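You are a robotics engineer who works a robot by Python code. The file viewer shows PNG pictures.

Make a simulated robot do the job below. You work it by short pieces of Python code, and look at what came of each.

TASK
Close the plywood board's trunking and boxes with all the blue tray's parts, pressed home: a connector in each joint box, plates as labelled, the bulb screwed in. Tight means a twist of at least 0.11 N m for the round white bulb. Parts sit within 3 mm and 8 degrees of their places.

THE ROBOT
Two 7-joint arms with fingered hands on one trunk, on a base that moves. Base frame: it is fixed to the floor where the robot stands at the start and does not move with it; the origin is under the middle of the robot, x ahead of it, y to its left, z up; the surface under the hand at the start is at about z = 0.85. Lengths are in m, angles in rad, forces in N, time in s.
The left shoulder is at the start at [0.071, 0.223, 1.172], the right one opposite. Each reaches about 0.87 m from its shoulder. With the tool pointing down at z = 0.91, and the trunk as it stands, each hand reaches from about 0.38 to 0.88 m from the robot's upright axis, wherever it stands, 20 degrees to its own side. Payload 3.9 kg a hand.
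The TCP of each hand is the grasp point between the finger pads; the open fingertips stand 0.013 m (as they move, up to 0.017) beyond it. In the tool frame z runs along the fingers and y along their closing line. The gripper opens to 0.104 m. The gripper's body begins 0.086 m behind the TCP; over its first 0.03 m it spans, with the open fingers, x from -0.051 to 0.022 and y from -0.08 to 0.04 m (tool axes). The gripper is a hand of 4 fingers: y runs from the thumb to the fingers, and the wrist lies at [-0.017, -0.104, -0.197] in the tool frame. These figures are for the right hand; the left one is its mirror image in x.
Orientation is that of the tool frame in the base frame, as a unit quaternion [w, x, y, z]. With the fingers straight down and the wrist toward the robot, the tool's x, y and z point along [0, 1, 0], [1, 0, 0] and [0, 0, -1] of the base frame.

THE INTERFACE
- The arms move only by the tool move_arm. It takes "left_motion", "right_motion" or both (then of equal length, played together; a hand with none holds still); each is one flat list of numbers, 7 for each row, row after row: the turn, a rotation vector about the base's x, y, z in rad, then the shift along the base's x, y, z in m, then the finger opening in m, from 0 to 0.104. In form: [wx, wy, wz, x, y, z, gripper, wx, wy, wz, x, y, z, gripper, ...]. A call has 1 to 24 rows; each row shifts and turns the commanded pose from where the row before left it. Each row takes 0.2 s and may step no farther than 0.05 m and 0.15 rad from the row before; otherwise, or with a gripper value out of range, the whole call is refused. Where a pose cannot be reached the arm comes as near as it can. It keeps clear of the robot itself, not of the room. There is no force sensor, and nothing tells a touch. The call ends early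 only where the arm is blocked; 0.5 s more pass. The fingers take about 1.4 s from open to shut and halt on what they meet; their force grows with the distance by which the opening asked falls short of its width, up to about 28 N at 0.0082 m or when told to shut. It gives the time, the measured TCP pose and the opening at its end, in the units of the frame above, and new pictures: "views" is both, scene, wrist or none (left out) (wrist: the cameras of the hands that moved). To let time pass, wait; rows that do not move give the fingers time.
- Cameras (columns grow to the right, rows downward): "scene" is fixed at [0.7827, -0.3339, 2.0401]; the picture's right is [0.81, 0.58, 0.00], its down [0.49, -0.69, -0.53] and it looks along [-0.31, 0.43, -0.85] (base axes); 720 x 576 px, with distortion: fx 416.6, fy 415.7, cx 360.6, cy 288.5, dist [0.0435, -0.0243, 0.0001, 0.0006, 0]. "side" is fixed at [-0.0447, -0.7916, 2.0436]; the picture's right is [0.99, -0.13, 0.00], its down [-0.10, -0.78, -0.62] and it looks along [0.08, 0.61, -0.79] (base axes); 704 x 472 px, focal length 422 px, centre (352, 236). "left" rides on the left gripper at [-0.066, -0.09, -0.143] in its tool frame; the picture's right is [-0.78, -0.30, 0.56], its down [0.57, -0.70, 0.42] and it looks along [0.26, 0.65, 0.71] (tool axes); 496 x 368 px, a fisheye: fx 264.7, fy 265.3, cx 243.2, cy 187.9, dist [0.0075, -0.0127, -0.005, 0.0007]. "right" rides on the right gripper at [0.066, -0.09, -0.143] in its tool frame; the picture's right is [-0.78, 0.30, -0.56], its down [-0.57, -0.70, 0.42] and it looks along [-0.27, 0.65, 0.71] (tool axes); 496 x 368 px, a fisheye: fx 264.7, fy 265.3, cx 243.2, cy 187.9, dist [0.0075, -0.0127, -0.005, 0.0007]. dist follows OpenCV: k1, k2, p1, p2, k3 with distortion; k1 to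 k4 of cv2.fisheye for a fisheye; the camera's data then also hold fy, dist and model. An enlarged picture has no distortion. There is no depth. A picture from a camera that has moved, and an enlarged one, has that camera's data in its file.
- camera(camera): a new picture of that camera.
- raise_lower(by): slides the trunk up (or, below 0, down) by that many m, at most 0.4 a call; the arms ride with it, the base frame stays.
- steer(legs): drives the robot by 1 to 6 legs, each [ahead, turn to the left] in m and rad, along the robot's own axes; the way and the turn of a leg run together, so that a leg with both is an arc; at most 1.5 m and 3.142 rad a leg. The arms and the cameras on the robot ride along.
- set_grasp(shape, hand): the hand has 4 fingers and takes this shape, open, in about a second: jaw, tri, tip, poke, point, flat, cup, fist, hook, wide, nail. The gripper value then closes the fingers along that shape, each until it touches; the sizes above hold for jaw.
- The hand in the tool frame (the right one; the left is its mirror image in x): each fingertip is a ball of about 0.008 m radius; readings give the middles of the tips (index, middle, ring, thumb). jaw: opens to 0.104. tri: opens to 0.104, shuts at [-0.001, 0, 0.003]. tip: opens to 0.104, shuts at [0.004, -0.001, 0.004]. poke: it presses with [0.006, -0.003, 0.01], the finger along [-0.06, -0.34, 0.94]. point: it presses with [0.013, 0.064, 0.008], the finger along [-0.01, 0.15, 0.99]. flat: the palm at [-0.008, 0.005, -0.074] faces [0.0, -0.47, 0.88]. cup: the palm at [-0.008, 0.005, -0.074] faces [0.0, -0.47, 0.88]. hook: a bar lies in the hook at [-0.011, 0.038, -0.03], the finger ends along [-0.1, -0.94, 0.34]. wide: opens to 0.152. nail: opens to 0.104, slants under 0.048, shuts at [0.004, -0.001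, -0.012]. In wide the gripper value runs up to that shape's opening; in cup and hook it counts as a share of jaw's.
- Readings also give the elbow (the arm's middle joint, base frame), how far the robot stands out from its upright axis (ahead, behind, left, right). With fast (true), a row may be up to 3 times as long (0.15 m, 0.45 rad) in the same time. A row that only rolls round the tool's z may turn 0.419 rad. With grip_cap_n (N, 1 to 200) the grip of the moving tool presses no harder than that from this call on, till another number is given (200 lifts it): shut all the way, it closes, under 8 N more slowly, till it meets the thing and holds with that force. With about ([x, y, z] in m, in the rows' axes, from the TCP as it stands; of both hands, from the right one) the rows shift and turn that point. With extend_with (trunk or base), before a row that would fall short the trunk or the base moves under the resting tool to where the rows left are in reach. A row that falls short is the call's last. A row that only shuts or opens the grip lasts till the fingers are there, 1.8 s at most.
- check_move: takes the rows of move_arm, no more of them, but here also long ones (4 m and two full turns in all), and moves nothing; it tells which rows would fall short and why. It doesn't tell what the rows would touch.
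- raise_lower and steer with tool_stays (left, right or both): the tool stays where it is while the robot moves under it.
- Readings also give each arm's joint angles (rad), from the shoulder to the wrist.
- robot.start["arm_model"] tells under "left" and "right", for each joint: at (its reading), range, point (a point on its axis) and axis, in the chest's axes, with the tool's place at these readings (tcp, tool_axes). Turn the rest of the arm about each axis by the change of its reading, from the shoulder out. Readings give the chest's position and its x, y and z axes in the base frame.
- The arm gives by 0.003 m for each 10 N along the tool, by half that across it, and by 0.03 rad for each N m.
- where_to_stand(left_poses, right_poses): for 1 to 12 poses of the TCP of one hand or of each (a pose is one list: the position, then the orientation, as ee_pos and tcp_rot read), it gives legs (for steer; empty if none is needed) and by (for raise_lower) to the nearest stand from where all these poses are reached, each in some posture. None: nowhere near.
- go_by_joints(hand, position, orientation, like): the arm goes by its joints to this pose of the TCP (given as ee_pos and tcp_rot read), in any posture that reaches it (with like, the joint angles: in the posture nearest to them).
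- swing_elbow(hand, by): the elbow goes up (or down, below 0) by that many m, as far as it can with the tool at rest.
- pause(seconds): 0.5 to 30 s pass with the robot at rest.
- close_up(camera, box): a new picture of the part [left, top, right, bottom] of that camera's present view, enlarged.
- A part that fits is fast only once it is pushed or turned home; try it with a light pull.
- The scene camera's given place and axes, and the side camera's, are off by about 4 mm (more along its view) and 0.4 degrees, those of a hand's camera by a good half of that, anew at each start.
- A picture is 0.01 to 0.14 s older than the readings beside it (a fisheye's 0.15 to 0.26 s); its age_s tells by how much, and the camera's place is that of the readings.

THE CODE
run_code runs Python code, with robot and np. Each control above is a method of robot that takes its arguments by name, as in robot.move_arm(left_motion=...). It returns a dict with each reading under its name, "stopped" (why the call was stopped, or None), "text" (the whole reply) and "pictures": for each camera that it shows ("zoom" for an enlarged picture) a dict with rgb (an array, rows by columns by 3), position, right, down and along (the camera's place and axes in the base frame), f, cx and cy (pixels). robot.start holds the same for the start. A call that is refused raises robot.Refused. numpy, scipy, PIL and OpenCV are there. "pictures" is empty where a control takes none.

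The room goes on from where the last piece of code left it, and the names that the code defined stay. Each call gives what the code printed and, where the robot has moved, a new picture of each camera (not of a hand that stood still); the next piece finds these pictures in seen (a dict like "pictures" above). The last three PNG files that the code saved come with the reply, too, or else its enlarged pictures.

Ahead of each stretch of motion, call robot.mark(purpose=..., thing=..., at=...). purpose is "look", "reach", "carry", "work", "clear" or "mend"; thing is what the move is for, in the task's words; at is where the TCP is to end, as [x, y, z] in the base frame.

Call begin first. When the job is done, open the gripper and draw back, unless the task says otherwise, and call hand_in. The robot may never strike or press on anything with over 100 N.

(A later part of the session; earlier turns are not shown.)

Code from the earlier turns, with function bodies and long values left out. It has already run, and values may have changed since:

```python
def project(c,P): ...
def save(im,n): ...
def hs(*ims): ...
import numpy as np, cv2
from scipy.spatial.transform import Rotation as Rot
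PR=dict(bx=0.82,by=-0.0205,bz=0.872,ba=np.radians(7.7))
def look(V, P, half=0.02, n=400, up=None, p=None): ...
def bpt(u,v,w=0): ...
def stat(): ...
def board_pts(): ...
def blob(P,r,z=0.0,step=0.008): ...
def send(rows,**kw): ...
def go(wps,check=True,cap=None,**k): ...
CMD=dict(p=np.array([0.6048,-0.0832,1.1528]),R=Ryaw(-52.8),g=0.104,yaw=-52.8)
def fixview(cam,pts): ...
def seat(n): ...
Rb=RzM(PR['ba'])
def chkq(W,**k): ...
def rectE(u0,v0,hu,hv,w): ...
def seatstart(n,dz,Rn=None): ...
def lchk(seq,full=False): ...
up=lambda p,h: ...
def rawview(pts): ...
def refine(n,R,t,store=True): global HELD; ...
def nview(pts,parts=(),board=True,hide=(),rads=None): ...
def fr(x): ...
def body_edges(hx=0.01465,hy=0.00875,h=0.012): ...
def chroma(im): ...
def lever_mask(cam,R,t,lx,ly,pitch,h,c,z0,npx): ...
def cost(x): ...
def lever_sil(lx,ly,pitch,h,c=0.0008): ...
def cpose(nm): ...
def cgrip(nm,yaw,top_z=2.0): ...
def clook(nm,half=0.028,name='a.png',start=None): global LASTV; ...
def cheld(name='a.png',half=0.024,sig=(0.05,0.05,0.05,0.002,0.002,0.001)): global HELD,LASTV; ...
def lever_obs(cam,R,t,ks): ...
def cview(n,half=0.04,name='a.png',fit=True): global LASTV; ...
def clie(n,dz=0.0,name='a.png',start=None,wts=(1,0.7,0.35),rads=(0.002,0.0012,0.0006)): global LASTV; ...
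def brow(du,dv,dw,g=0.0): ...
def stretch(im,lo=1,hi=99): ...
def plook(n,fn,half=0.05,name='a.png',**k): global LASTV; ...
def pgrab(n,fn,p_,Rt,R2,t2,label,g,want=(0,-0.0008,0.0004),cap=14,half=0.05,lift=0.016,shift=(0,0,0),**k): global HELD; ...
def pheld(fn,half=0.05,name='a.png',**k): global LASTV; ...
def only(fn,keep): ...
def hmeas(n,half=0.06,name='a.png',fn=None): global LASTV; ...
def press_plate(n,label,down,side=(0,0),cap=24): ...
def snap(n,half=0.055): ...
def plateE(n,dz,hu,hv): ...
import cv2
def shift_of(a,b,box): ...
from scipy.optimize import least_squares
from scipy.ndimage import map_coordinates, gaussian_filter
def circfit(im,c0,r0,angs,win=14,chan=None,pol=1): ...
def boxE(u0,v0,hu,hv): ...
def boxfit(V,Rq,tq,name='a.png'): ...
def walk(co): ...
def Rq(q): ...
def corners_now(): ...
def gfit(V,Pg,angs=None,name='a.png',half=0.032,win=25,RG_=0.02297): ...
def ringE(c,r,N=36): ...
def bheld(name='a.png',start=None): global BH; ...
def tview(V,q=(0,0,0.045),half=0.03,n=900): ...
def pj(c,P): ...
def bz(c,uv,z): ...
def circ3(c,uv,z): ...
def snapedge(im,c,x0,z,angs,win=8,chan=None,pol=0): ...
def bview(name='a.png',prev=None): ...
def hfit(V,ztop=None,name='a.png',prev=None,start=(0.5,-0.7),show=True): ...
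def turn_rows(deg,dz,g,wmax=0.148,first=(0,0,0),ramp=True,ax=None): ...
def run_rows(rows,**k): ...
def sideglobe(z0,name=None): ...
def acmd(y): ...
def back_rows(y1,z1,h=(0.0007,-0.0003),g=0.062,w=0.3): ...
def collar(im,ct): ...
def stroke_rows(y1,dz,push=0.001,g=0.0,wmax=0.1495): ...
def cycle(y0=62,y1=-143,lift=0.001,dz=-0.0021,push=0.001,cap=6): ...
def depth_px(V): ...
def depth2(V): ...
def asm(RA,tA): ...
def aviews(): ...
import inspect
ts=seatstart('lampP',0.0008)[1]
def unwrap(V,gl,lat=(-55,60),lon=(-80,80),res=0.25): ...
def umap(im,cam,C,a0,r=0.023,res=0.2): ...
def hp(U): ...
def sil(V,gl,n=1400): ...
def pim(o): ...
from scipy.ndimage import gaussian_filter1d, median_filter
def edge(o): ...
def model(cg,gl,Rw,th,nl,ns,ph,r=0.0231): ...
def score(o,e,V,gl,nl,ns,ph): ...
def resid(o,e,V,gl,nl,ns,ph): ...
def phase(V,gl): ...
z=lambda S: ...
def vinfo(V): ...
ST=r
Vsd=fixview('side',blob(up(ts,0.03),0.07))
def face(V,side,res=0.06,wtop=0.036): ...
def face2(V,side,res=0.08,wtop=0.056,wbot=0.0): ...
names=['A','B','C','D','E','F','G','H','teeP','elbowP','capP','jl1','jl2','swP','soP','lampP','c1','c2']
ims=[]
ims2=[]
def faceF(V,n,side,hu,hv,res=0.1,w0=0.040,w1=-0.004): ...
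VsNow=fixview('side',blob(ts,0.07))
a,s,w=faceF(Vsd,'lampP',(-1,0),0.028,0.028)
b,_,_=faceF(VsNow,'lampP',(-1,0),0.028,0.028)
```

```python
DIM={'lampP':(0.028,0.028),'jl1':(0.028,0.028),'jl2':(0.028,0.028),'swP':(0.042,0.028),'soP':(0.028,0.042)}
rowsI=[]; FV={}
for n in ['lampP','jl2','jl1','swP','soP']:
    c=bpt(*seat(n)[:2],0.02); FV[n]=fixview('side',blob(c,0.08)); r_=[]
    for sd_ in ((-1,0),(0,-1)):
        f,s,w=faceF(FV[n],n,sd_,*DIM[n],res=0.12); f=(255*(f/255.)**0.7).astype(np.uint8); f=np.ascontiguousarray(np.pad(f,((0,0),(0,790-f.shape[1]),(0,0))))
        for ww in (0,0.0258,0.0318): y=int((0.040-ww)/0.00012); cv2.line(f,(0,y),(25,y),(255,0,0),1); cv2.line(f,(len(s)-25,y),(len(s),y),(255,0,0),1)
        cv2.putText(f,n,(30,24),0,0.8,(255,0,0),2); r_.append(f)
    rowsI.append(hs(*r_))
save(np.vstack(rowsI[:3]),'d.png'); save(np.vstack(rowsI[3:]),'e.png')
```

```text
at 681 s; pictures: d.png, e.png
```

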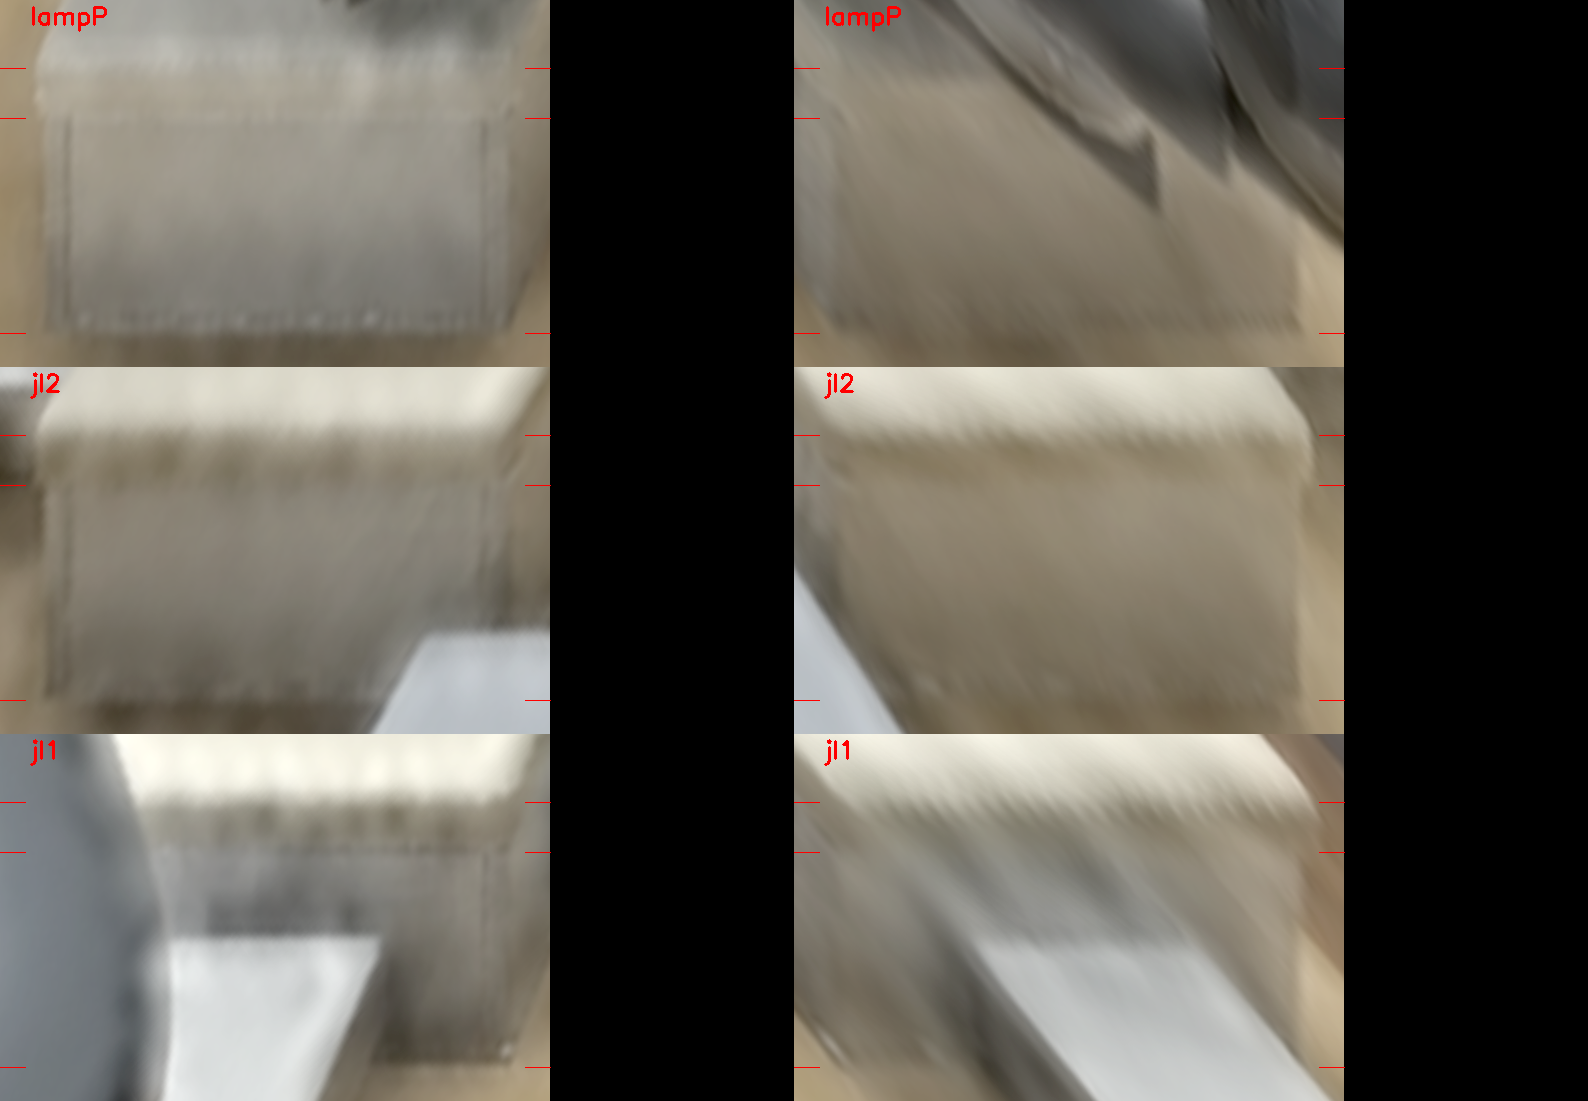

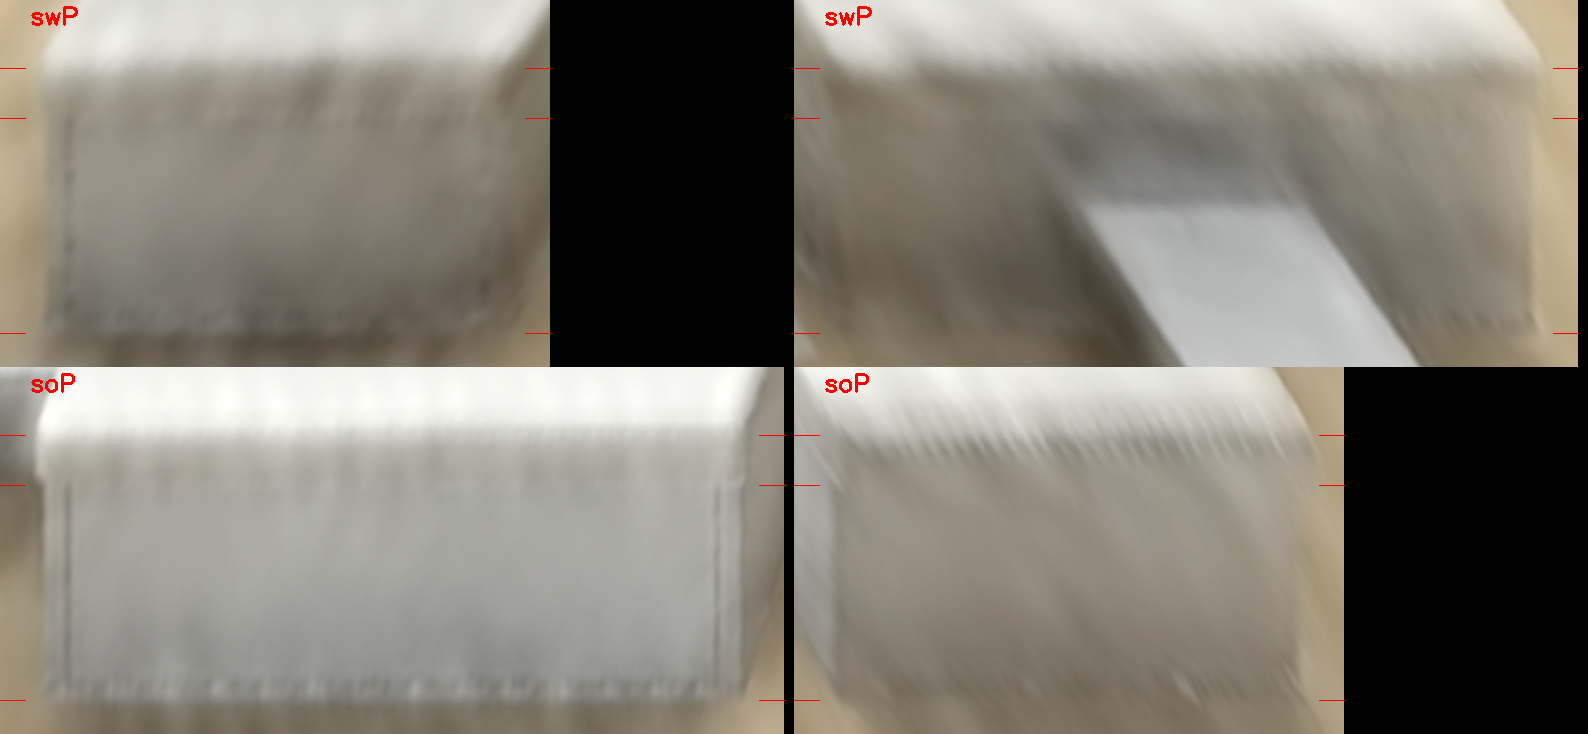

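```python
p0=CMD['p'].copy()
Wout=[(np.array([p0[0],p0[1],1.012]),CMD['R'],0.09,0.03,CMD['yaw']),(np.array([0.69,-0.10,1.03]),-108,0.104),(np.array([0.675,0.08,1.03]),-62,0.104),(np.array([0.67,0.20,1.005]),-40,0.104)]
print(chkq(Wout))
print(lchk([((p0[0],p0[1],1.012),CMD['yaw']),((0.69,-0.10,1.03),-108),((0.675,0.08,1.03),-62),((0.67,0.20,1.005),-40)],full=True)[:900])
```

```text
(True, '')
every row is in reach
left fingertips at the last pose, as now bent (base frame): [[0.679, 0.182, 1.0], [0.692, 0.197, 1.0], [0.7, 0.217, 1.004], [0.65, 0.219, 1.001]]
at 681 s; pictures: scene, side
```

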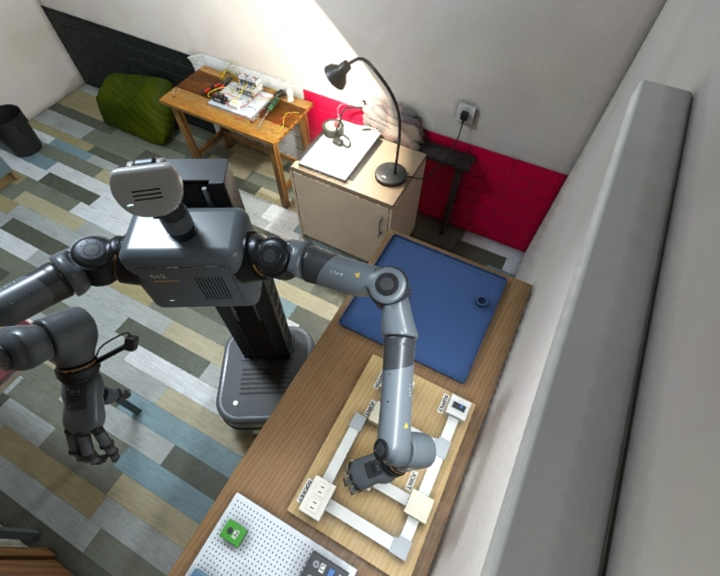

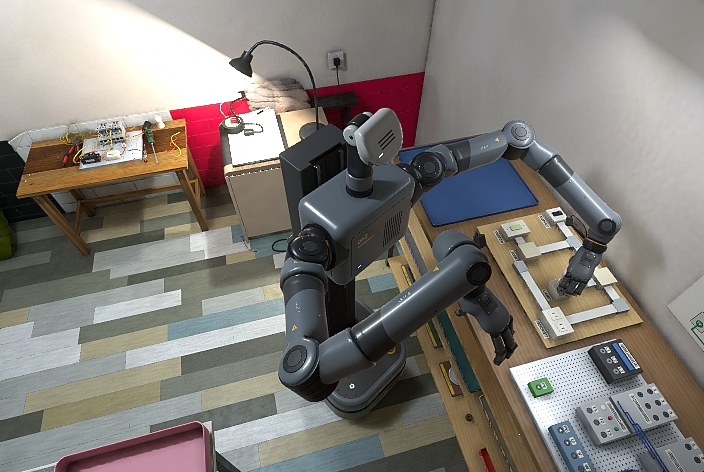

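```python
robot.mark(purpose='clear',thing='lamp plate and bulb',at=[float(p0[0]),float(p0[1]),1.012])
send([[0,0,0,0,0,-0.003,0.0],[0,0,0,0,0,0,0.075]])
print(ST['left_finger_gap'])
go([(np.array([p0[0],p0[1],1.012]),CMD['R'],0.09,0.025,CMD['yaw'])],rest=3); stat()
VsL=fixview('side',blob(ts,0.07)); f1,_,_=faceF(VsL,'lampP',(-1,0),0.028,0.028); f0,_,_=faceF(VsNow,'lampP',(-1,0),0.028,0.028)
VhL=rawview(blob(up(ts,0.02),0.07))
save(hs(f0,f1),'d.png'); save(hs(look(VhL,up(ts,0.02),0.07,850,up=(0,0,1))[0],look(VsL,up(ts,0.02),0.07,850,up=(0,0,1))[0]),'e.png')
```

```text
0.0775
t 684.4 tcp [ 698.6 -195.3 1010.5] yaw -127.56 tilt [-0.22 -0.29] gap 89.3 q [ 1.21  1.63 -1.27  1.49  2.41 -1.25 -1.32] elbow [0.54 0.13 1.27] chest z 1.203
   read-cmd [-3.2  2.3 -1.5] dyaw 0.19
t 684.4 tcp [ 698.6 -195.3 1010.5] yaw -127.56 tilt [-0.22 -0.29] gap 89.3 q [ 1.21  1.63 -1.27  1.49  2.41 -1.25 -1.32] elbow [0.54 0.13 1.27] chest z 1.203
at 684 s; pictures: scene, left, side, d.png, e.png
```

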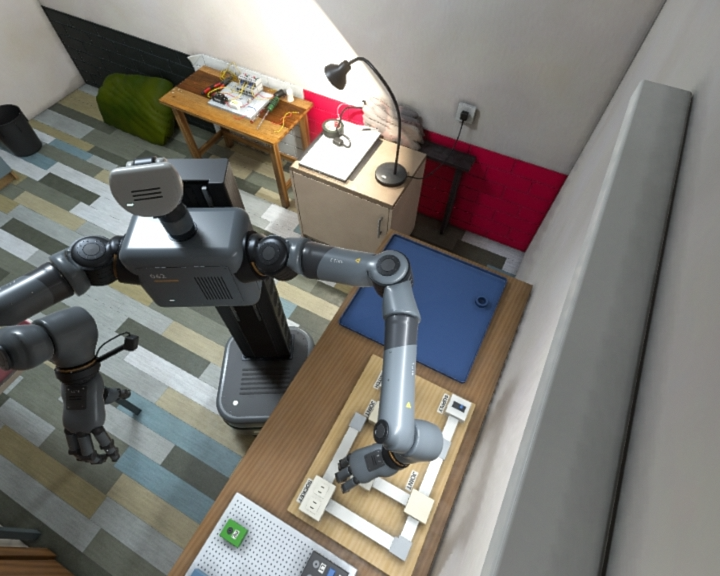

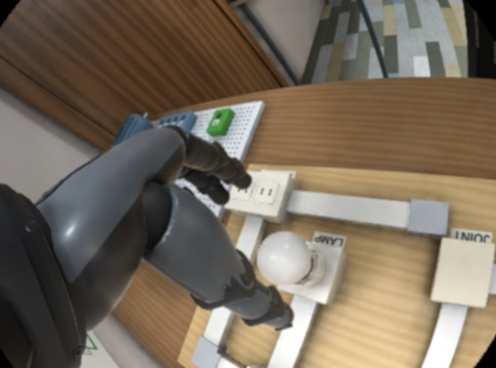

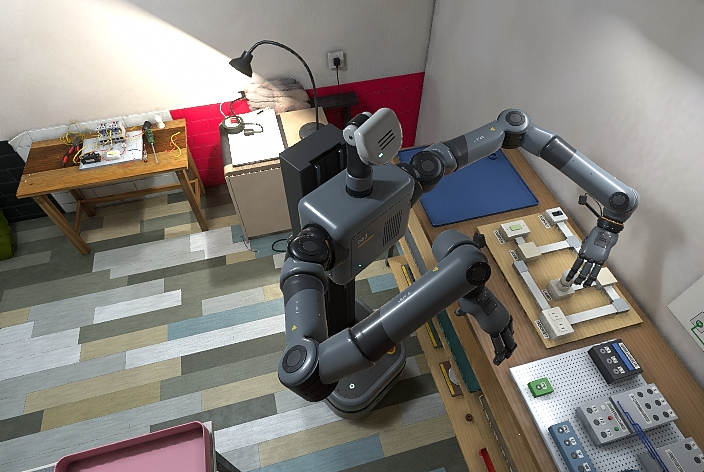

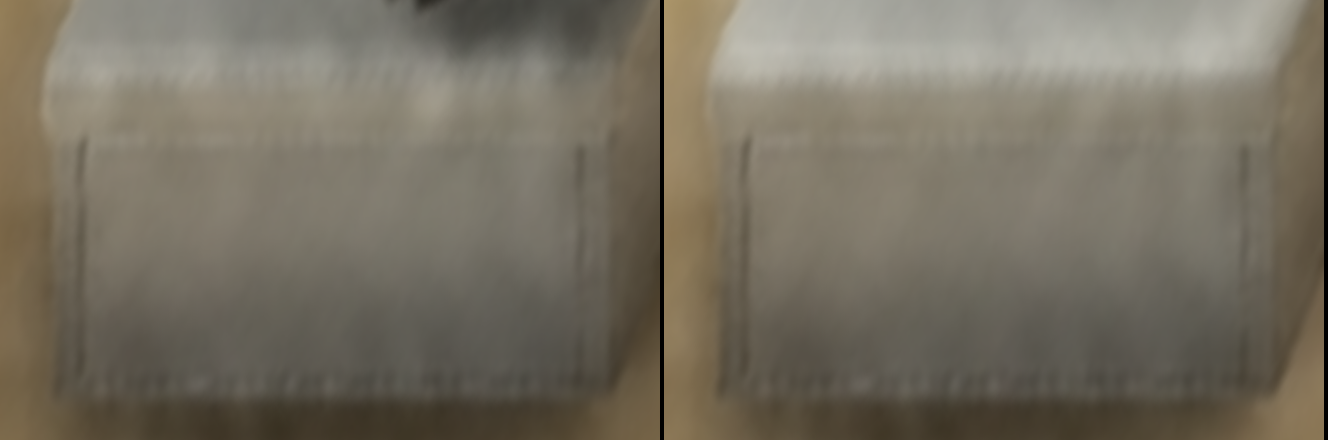

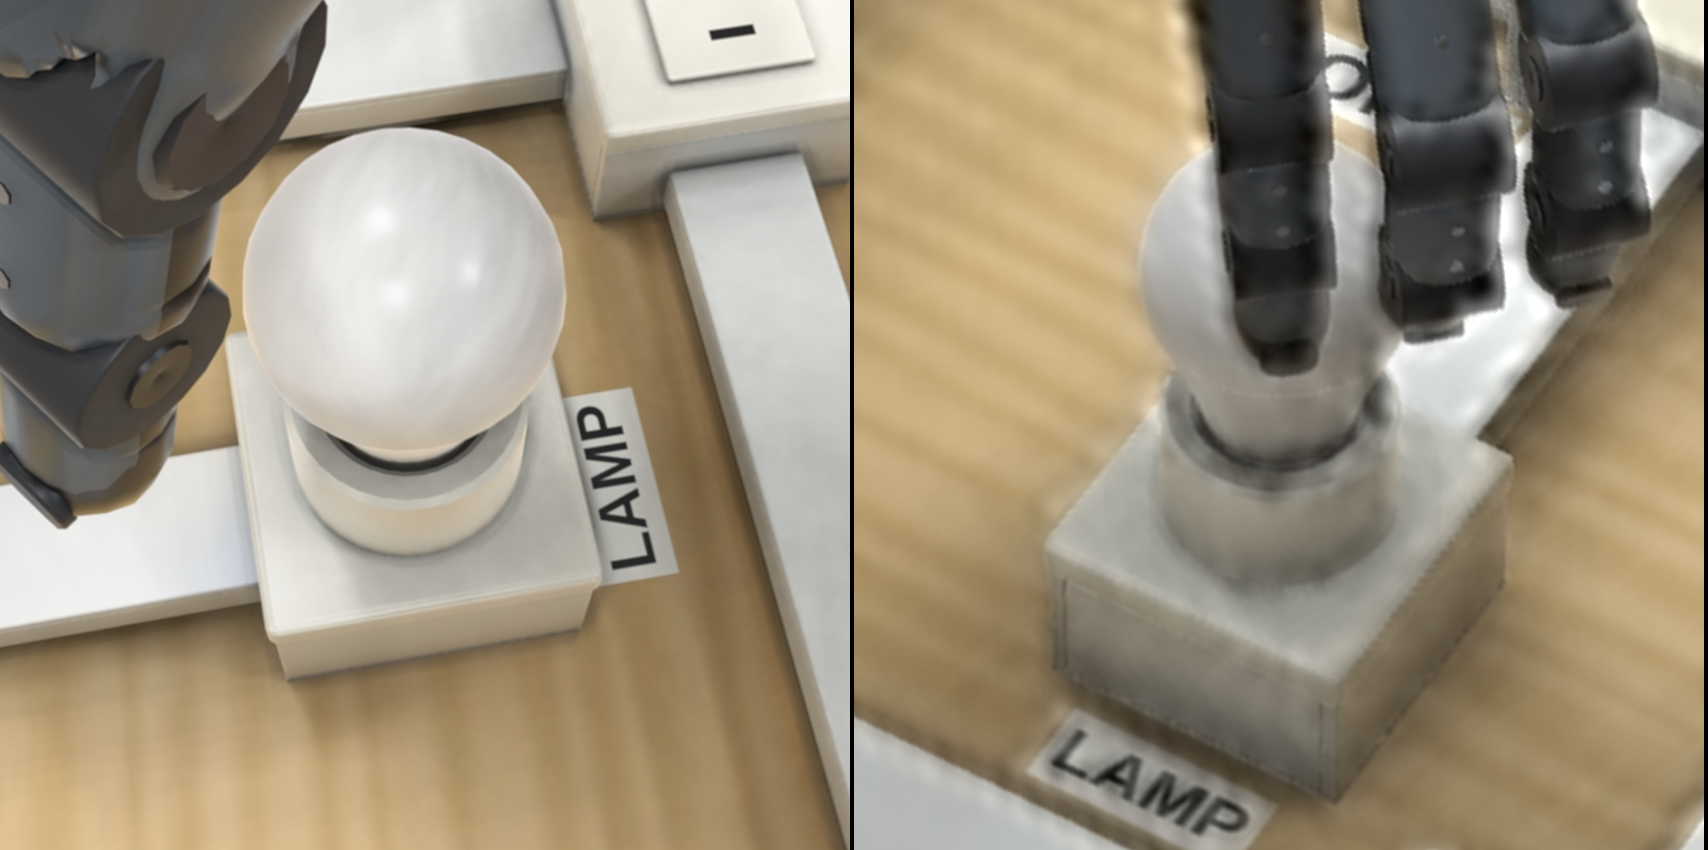

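```python
allp=np.concatenate([blob(bpt(*seat(n)[:3]),0.06) for n in names[:16]]+[board_pts()])
VA=nview(allp,hide=(),rads=(0.006,0.004,0.003,0.0015,0.0008))
robot.mark(purpose='clear',thing='the board, finished',at=[0.67,0.20,1.005])
print(chkq(Wout[1:])); go(Wout[1:],rest=3)
VB=nview(allp,hide=(),rads=(0.006,0.004,0.003,0.0015,0.0008))
cB=bpt(-0.115,-0.07,0.02)
save(look(VB,cB,0.27,1700,up=(0,0,1))[0],'d.png')
```

```text
L253 106 med 0.100 d [ 2.59  1.5  -4.35  3.85 -0.63  0.01]
L253 seen-cmd [-2.21  2.6  -1.89] rot [1.  5.1 1. ]
(True, '')
t 689.4 tcp [ 669.1  204.5 1005.2] yaw -39.69 tilt [-0.16 -0.2 ] gap 93.7 q [-0.78  0.62  1.2   2.13  1.36 -1.44 -0.28] elbow [0.28 0.32 1.06] chest z 1.206
   read-cmd [-0.9  4.5  0.2] dyaw 0.31
L254 220 med 0.171 d [-14.95   1.27   8.41  -1.98   0.18  -2.56]
L254 seen-cmd [-0.3   1.51  2.89] rot [16.2  5.4  1.8]
at 692 s; pictures: scene, left, side, d.png
```

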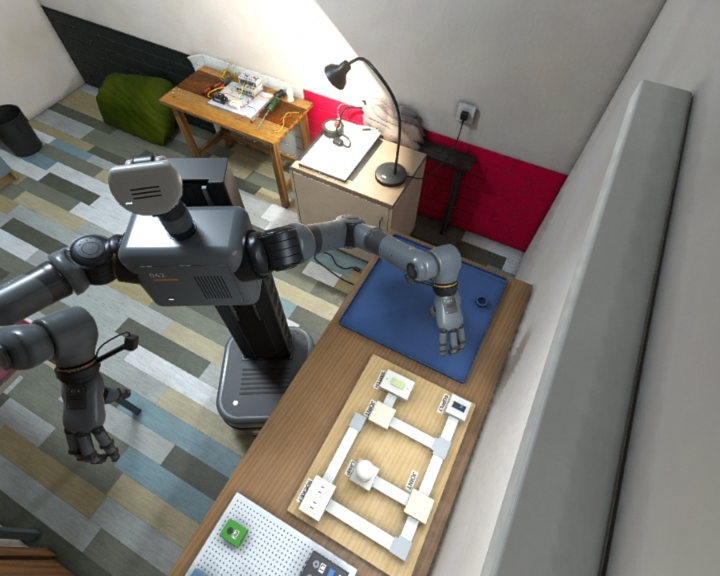

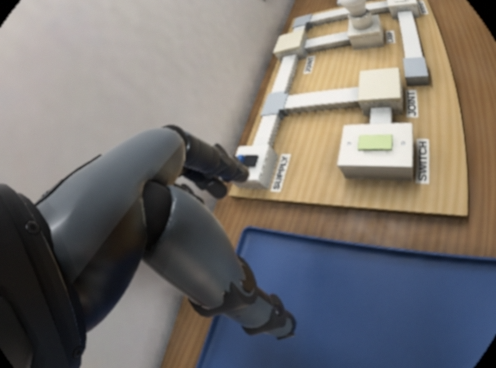

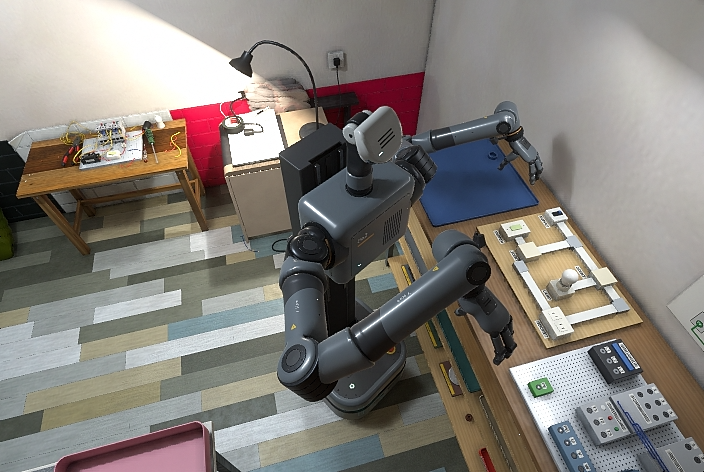

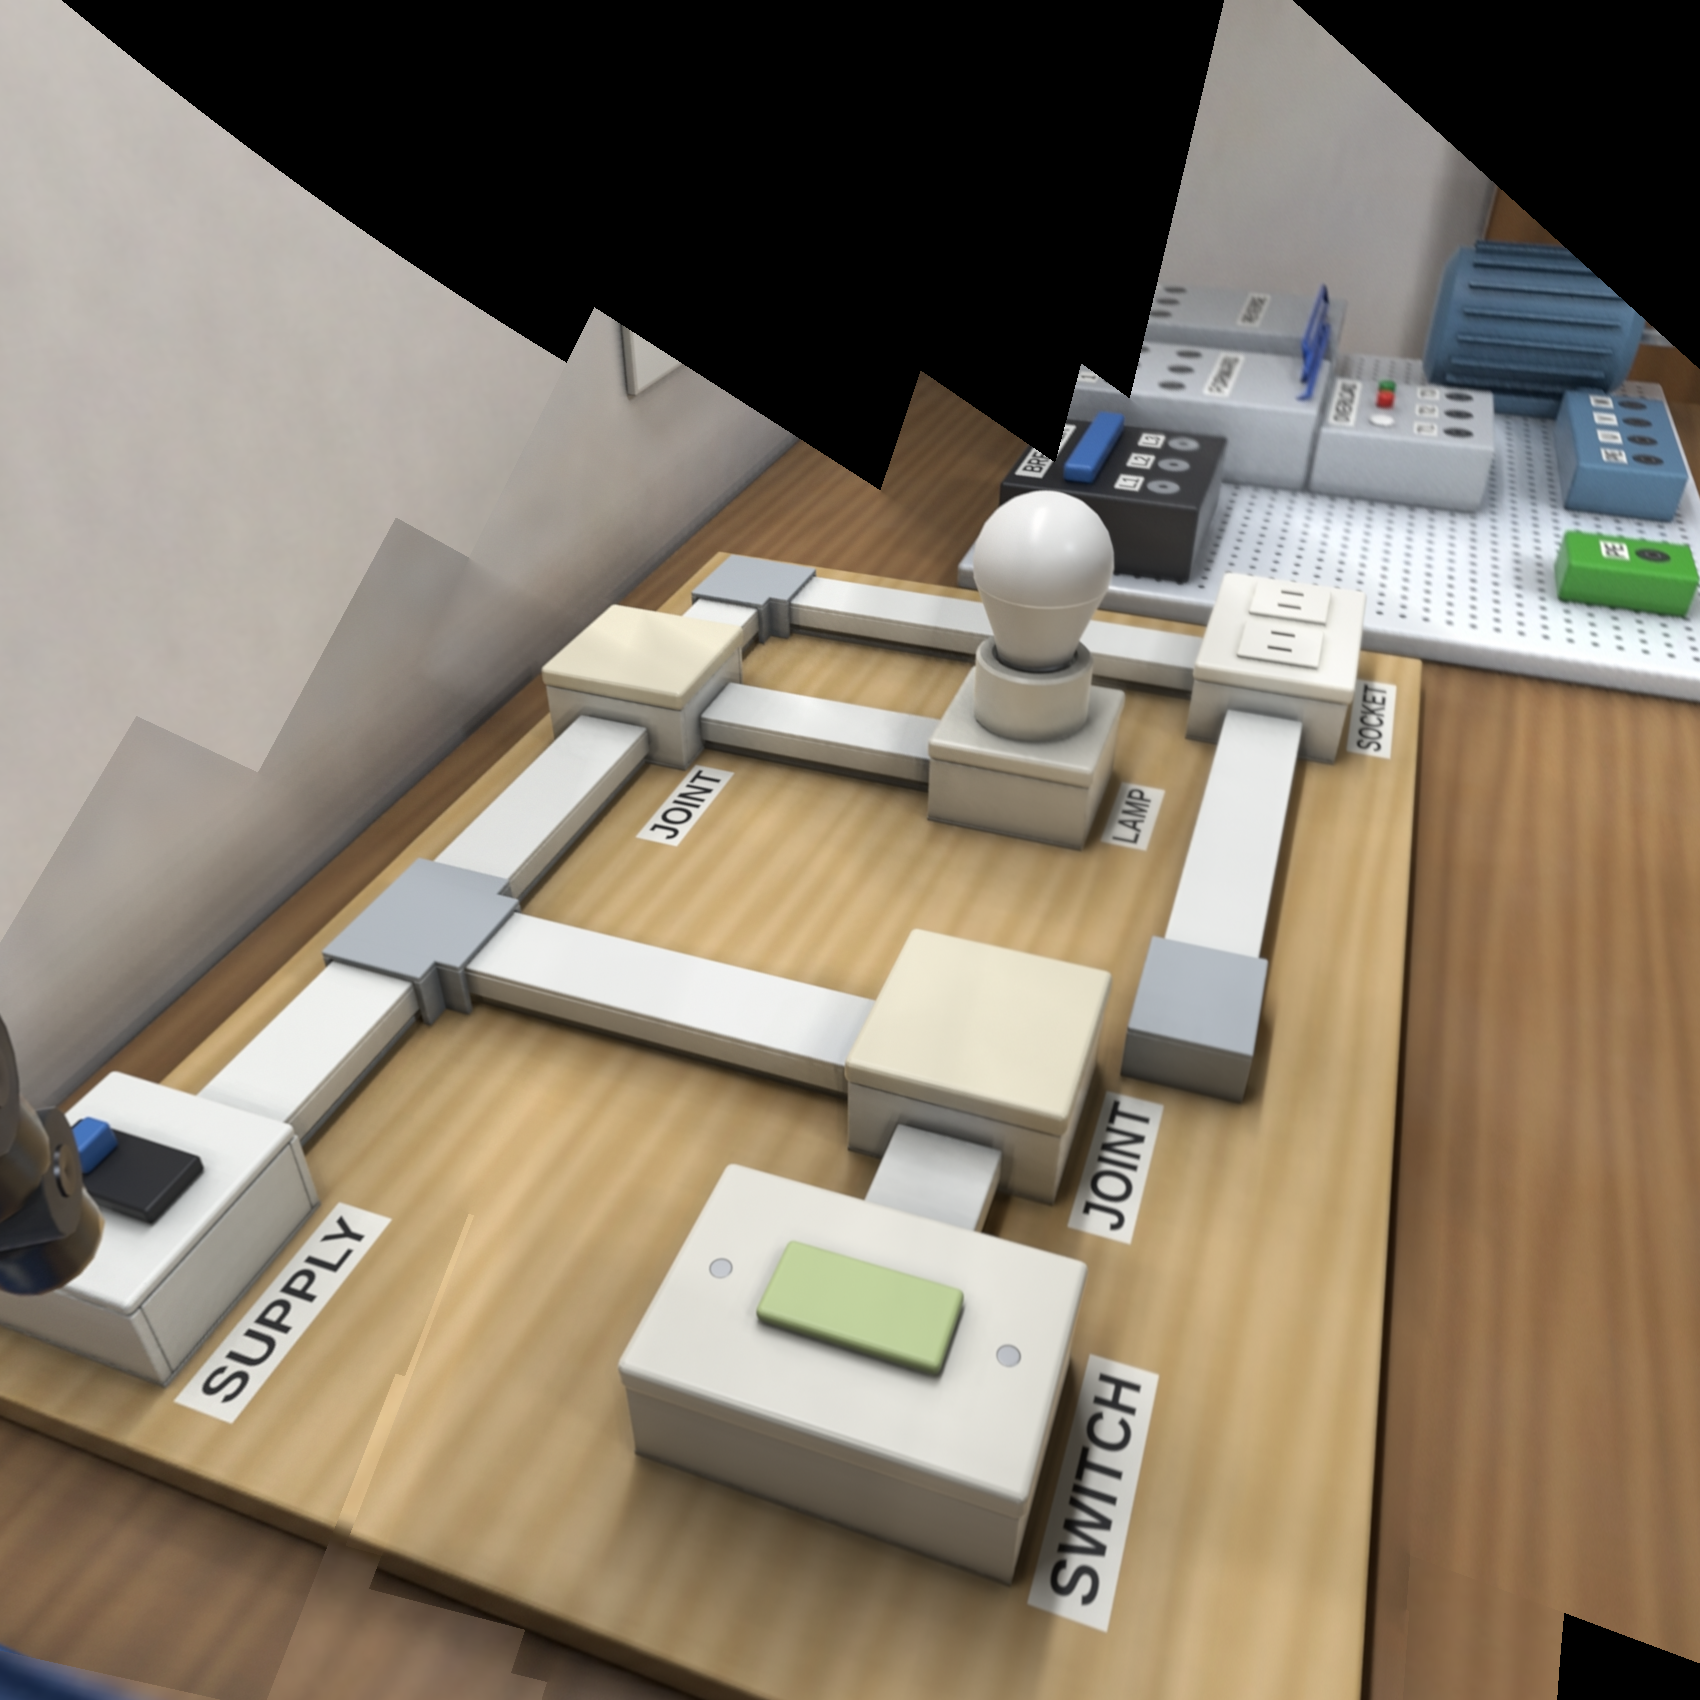

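```python
VB=nview(allp,hide=(),rads=(0.006,0.004,0.003,0.0015,0.0008))
rowsI=[]; prof={}
for n in ['lampP','soP','jl1','jl2','swP']:
    f,s,w=faceF(VB,n,(0,1),*DIM[n],res=0.1,w0=0.038,w1=-0.003); prof[n]=(f,s,w)
    f=(255*(f/255.)**0.8).astype(np.uint8); f=np.ascontiguousarray(np.pad(f,((0,0),(0,940-f.shape[1]),(0,0))))
    for ww in (0,0.0258,0.0318): y=int((0.038-ww)/0.0001); cv2.line(f,(0,y),(25,y),(255,0,0),1); cv2.line(f,(len(s)-25,y),(len(s),y),(255,0,0),1)
    cv2.putText(f,n,(30,24),0,0.8,(255,0,0),2); rowsI.append(f)
save(np.vstack([hs(rowsI[0][:,:700],rowsI[1][:,:700]),hs(rowsI[2][:,:700],rowsI[3][:,:700]),np.pad(rowsI[4],((0,0),(0,hs(rowsI[0][:,:700],rowsI[1][:,:700]).shape[1]-940),(0,0)))]),'d.png')
```

```text
L255 196 med 0.156 d [-11.65  -2.88   8.69  -1.39   0.67  -2.68]
L255 seen-cmd [-0.89  1.73  2.41] rot [14.7  0.3  1.5]
at 697 s; pictures: d.png
```

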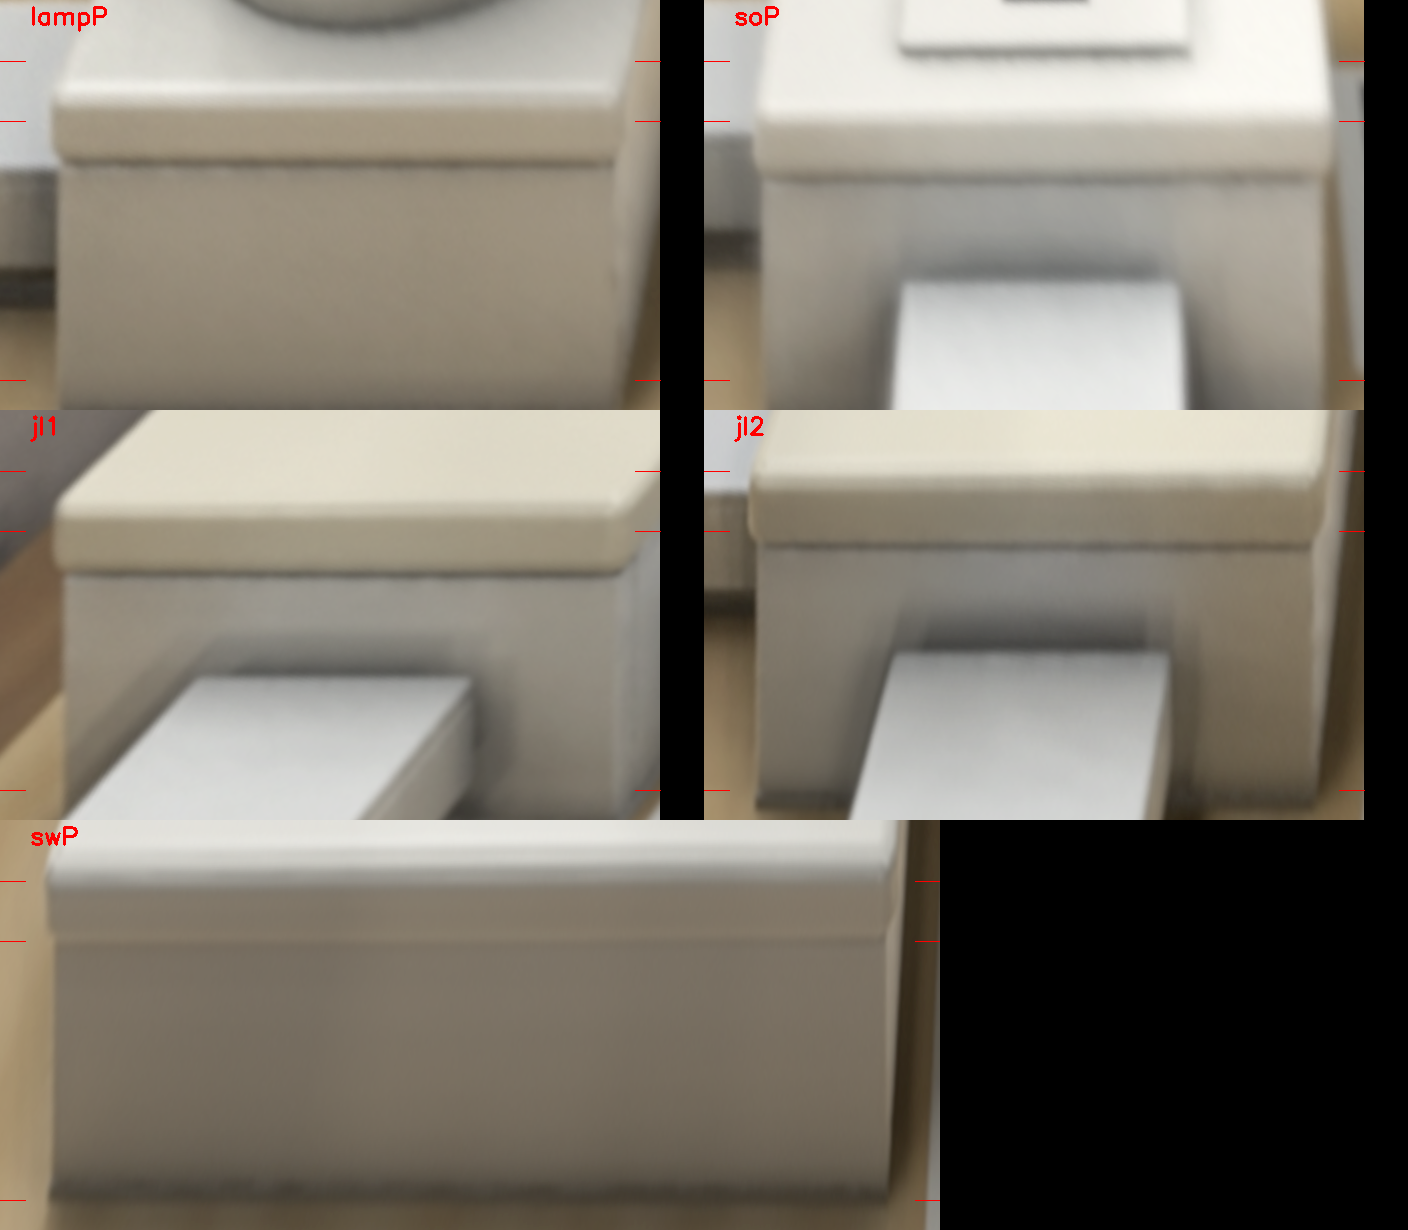

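```python
imB,camB=look(VB,cB,0.27,3400,up=(0,0,1))
def ccam(c,x):
    Rr=Rot.from_rotvec(x[:3]).as_matrix(); d=dict(c); d['position']=c['position']+x[3:6]
    for k in ('right','down','along'): d[k]=Rr@c[k]
    return d
LB_={k:(PR['lu'+k],PR['lv'+k],PR['lw'+k]) for k in ('SU','J1','J2','LA','SW','SO')}
def labc(k):
    u,v,w=LB_[k]; h=PR['lh']/2
    return [bpt(u+a*h,v+b*w/2,0.0002) for a,b in ((1,1),(-1,1),(-1,-1),(1,-1))]
# corners read off the 1700 px picture: (+u,+v),(-u,+v),(-u,-v),(+u,-v)
obs={'SU':[(175,1401),(231,1422),(392,1219),(339,1203)],'SW':[(1028,1607),(1107,1631),(1159,1374),(1089,1356)],'J1':[(1068,1229),(1130,1243),(1164,1106),(1108,1093)],
     'J2':[(637,838),(672,845),(734,773),None],'LA':[(1103,842),(1146,850),(1164,790),(1121,784)],'SO':[(1347,752),(1389,757),(1396,685),None]}
P3=[];U=[]
for k,l in obs.items():
    for P,u in zip(labc(k),l):
        if u is not None: P3.append(P);U.append(np.array(u)*2.0)
P3=np.array(P3);U=np.array(U)
o=least_squares(lambda x:(project(ccam(camB,x),P3)-U).ravel(),np.zeros(6),loss='soft_l1',f_scale=3); xB=o.x; print(np.round(xB*1000,2),np.round(np.abs(o.fun).mean(),2))
c2=ccam(camB,xB); ov=np.ascontiguousarray(imB.copy())
for k in obs: cv2.polylines(ov,[(project(c2,np.array(labc(k)))*16).astype(np.int32)],True,(255,0,0),1,cv2.LINE_AA,4)
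save(cv2.resize(ov[1000:3400,0:3000],None,fx=0.6,fy=0.6,interpolation=cv2.INTER_AREA),'d.png')
```

```text
[-16.51  -6.47   0.27  -1.5    5.01  -1.89] 2.11
at 697 s; pictures: d.png
```

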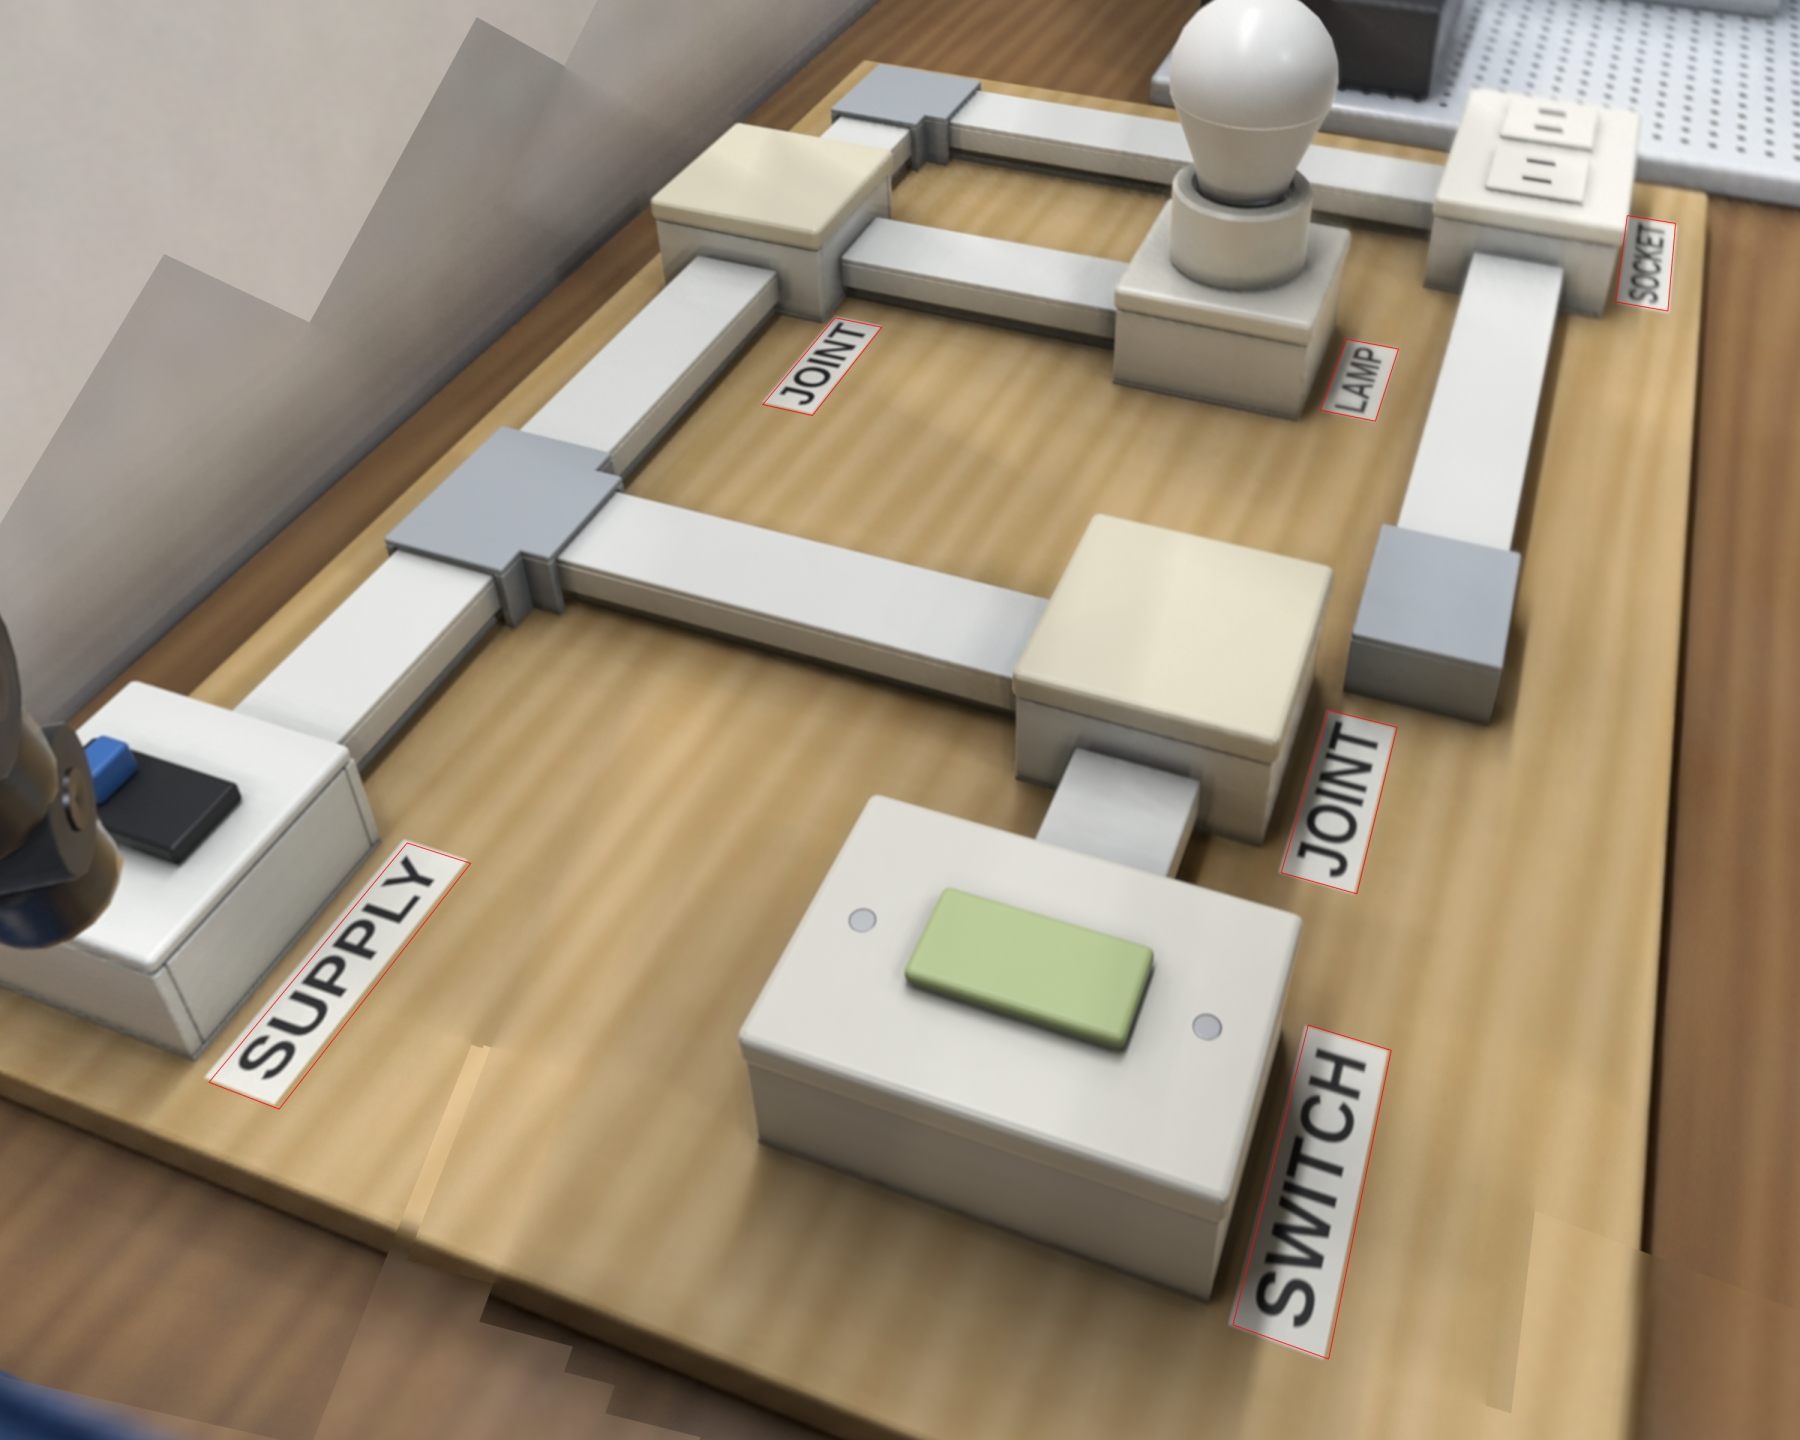

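```python
def edge_pts(im,cam,a,b,n_out,win=0.0012,N=12,pol=0,chan=None,trim=0.12):
    """image points of the edge a-b, searched along the image normal"""
    out=[]
    for f in np.linspace(trim,1-trim,N):
        P=a+(b-a)*f; uv=project(cam,np.array([P,P+(b-a)*0.01,P+n_out*0.001])); t=uv[1]-uv[0]; t/=np.linalg.norm(t); nn=np.array([-t[1],t[0]]); nn*=np.sign(nn@(uv[2]-uv[0]))
        sc=cam['f']/np.linalg.norm(P-cam['position']); s=np.arange(-win*sc,win*sc,0.25)
        pr=0
        for q in np.arange(-4,5,2):
            X=uv[0]+s[:,None]*nn+q*t; pr=pr+np.stack([map_coordinates(im[...,c],[X[:,1],X[:,0]],order=1) for c in range(3)],1)/5
        g=gaussian_filter1d(pr,4,axis=0,order=1); g=np.linalg.norm(g,axis=1) if pol==0 else pol*(g@np.array(chan if chan is not None else (0.2,0.3,0.5)))
        k=int(np.argmax(g))
        if 2<k<len(s)-3: out.append((P,uv[0]+s[k]*nn,nn,g[k]))
    return out
def register(im,cam,x0,keys,extra=()):
    x=x0.copy()
    for win in (0.0015,0.001,0.0008):
        c=ccam(cam,x); O=[]
        for k in keys:
            C4=labc(k); cen=np.mean(C4,0)
            for i in range(4):
                a,b=C4[i],C4[(i+1)%4]; m=(a+b)/2-cen; m/=np.linalg.norm(m); O+=edge_pts(im,c,a,b,m,win,N=8 if i%2 else 4,pol=-1,chan=(0,0,1))
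        P=np.array([o[0] for o in O]);U=np.array([o[1] for o in O]);Nn=np.array([o[2] for o in O]); sc=cam['f']/np.linalg.norm(P-cam['position'],axis=1)
        o=least_squares(lambda y:np.r_[((project(ccam(cam,y),P)-U)*Nn).sum(1)/sc*1000],x,loss='soft_l1',f_scale=0.1); x=o.x
    print('reg',np.round(x*1000,2),len(O),'med %.3f'%np.median(abs(o.fun))); return x
imBf=imB.astype(np.float32)
xB=register(imBf,camB,xB,LB_.keys()); cB2=ccam(camB,xB); print(np.round(cB2['position'],4))
def wof(cam,O):
    """vertical offset (mm) that explains the edge points"""
    r=[]
    for P,u,nn,g in O:
        p=project(cam,np.array([P,P+np.array([0,0,0.001])])); r.append(((u-p[0])@nn)/((p[1]-p[0])@nn))
    return np.array(r)
def part_edges(n):
    u0,v0,w,a,_=seat(n)
    if n in 'ABCDEFGH': L=PR['L'+n]/2; hw=PR['wl']/2; hu,hv=(L,hw) if a==0 else (hw,L)
    elif n in DIM: hu,hv=DIM[n][0]+0.00085,DIM[n][1]+0.00085
    else: hu=hv=PR['F']/2
    return u0,v0,w,hu,hv
ov=np.ascontiguousarray(imB.copy())
for n in names[:16]:
    u0,v0,w,hu,hv=part_edges(n)
    for e in rectE(u0,v0,hu,hv,w): 
        p=(project(cB2,np.array(e[:2]))*16).astype(int); cv2.line(ov,tuple(p[0].tolist()),tuple(p[1].tolist()),(255,0,0),1,cv2.LINE_AA,4)
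save(ov[1060:1860,1000:2800],'d.png'); save(ov[1660:2560,350:2600][:, :1900],'e.png')
```

```text
reg [-17.74  -4.6    3.36  -2.08   4.64  -2.48] 142 med 0.046
[0.5588 0.2116 1.1484]
at 697 s; pictures: d.png, e.png
```

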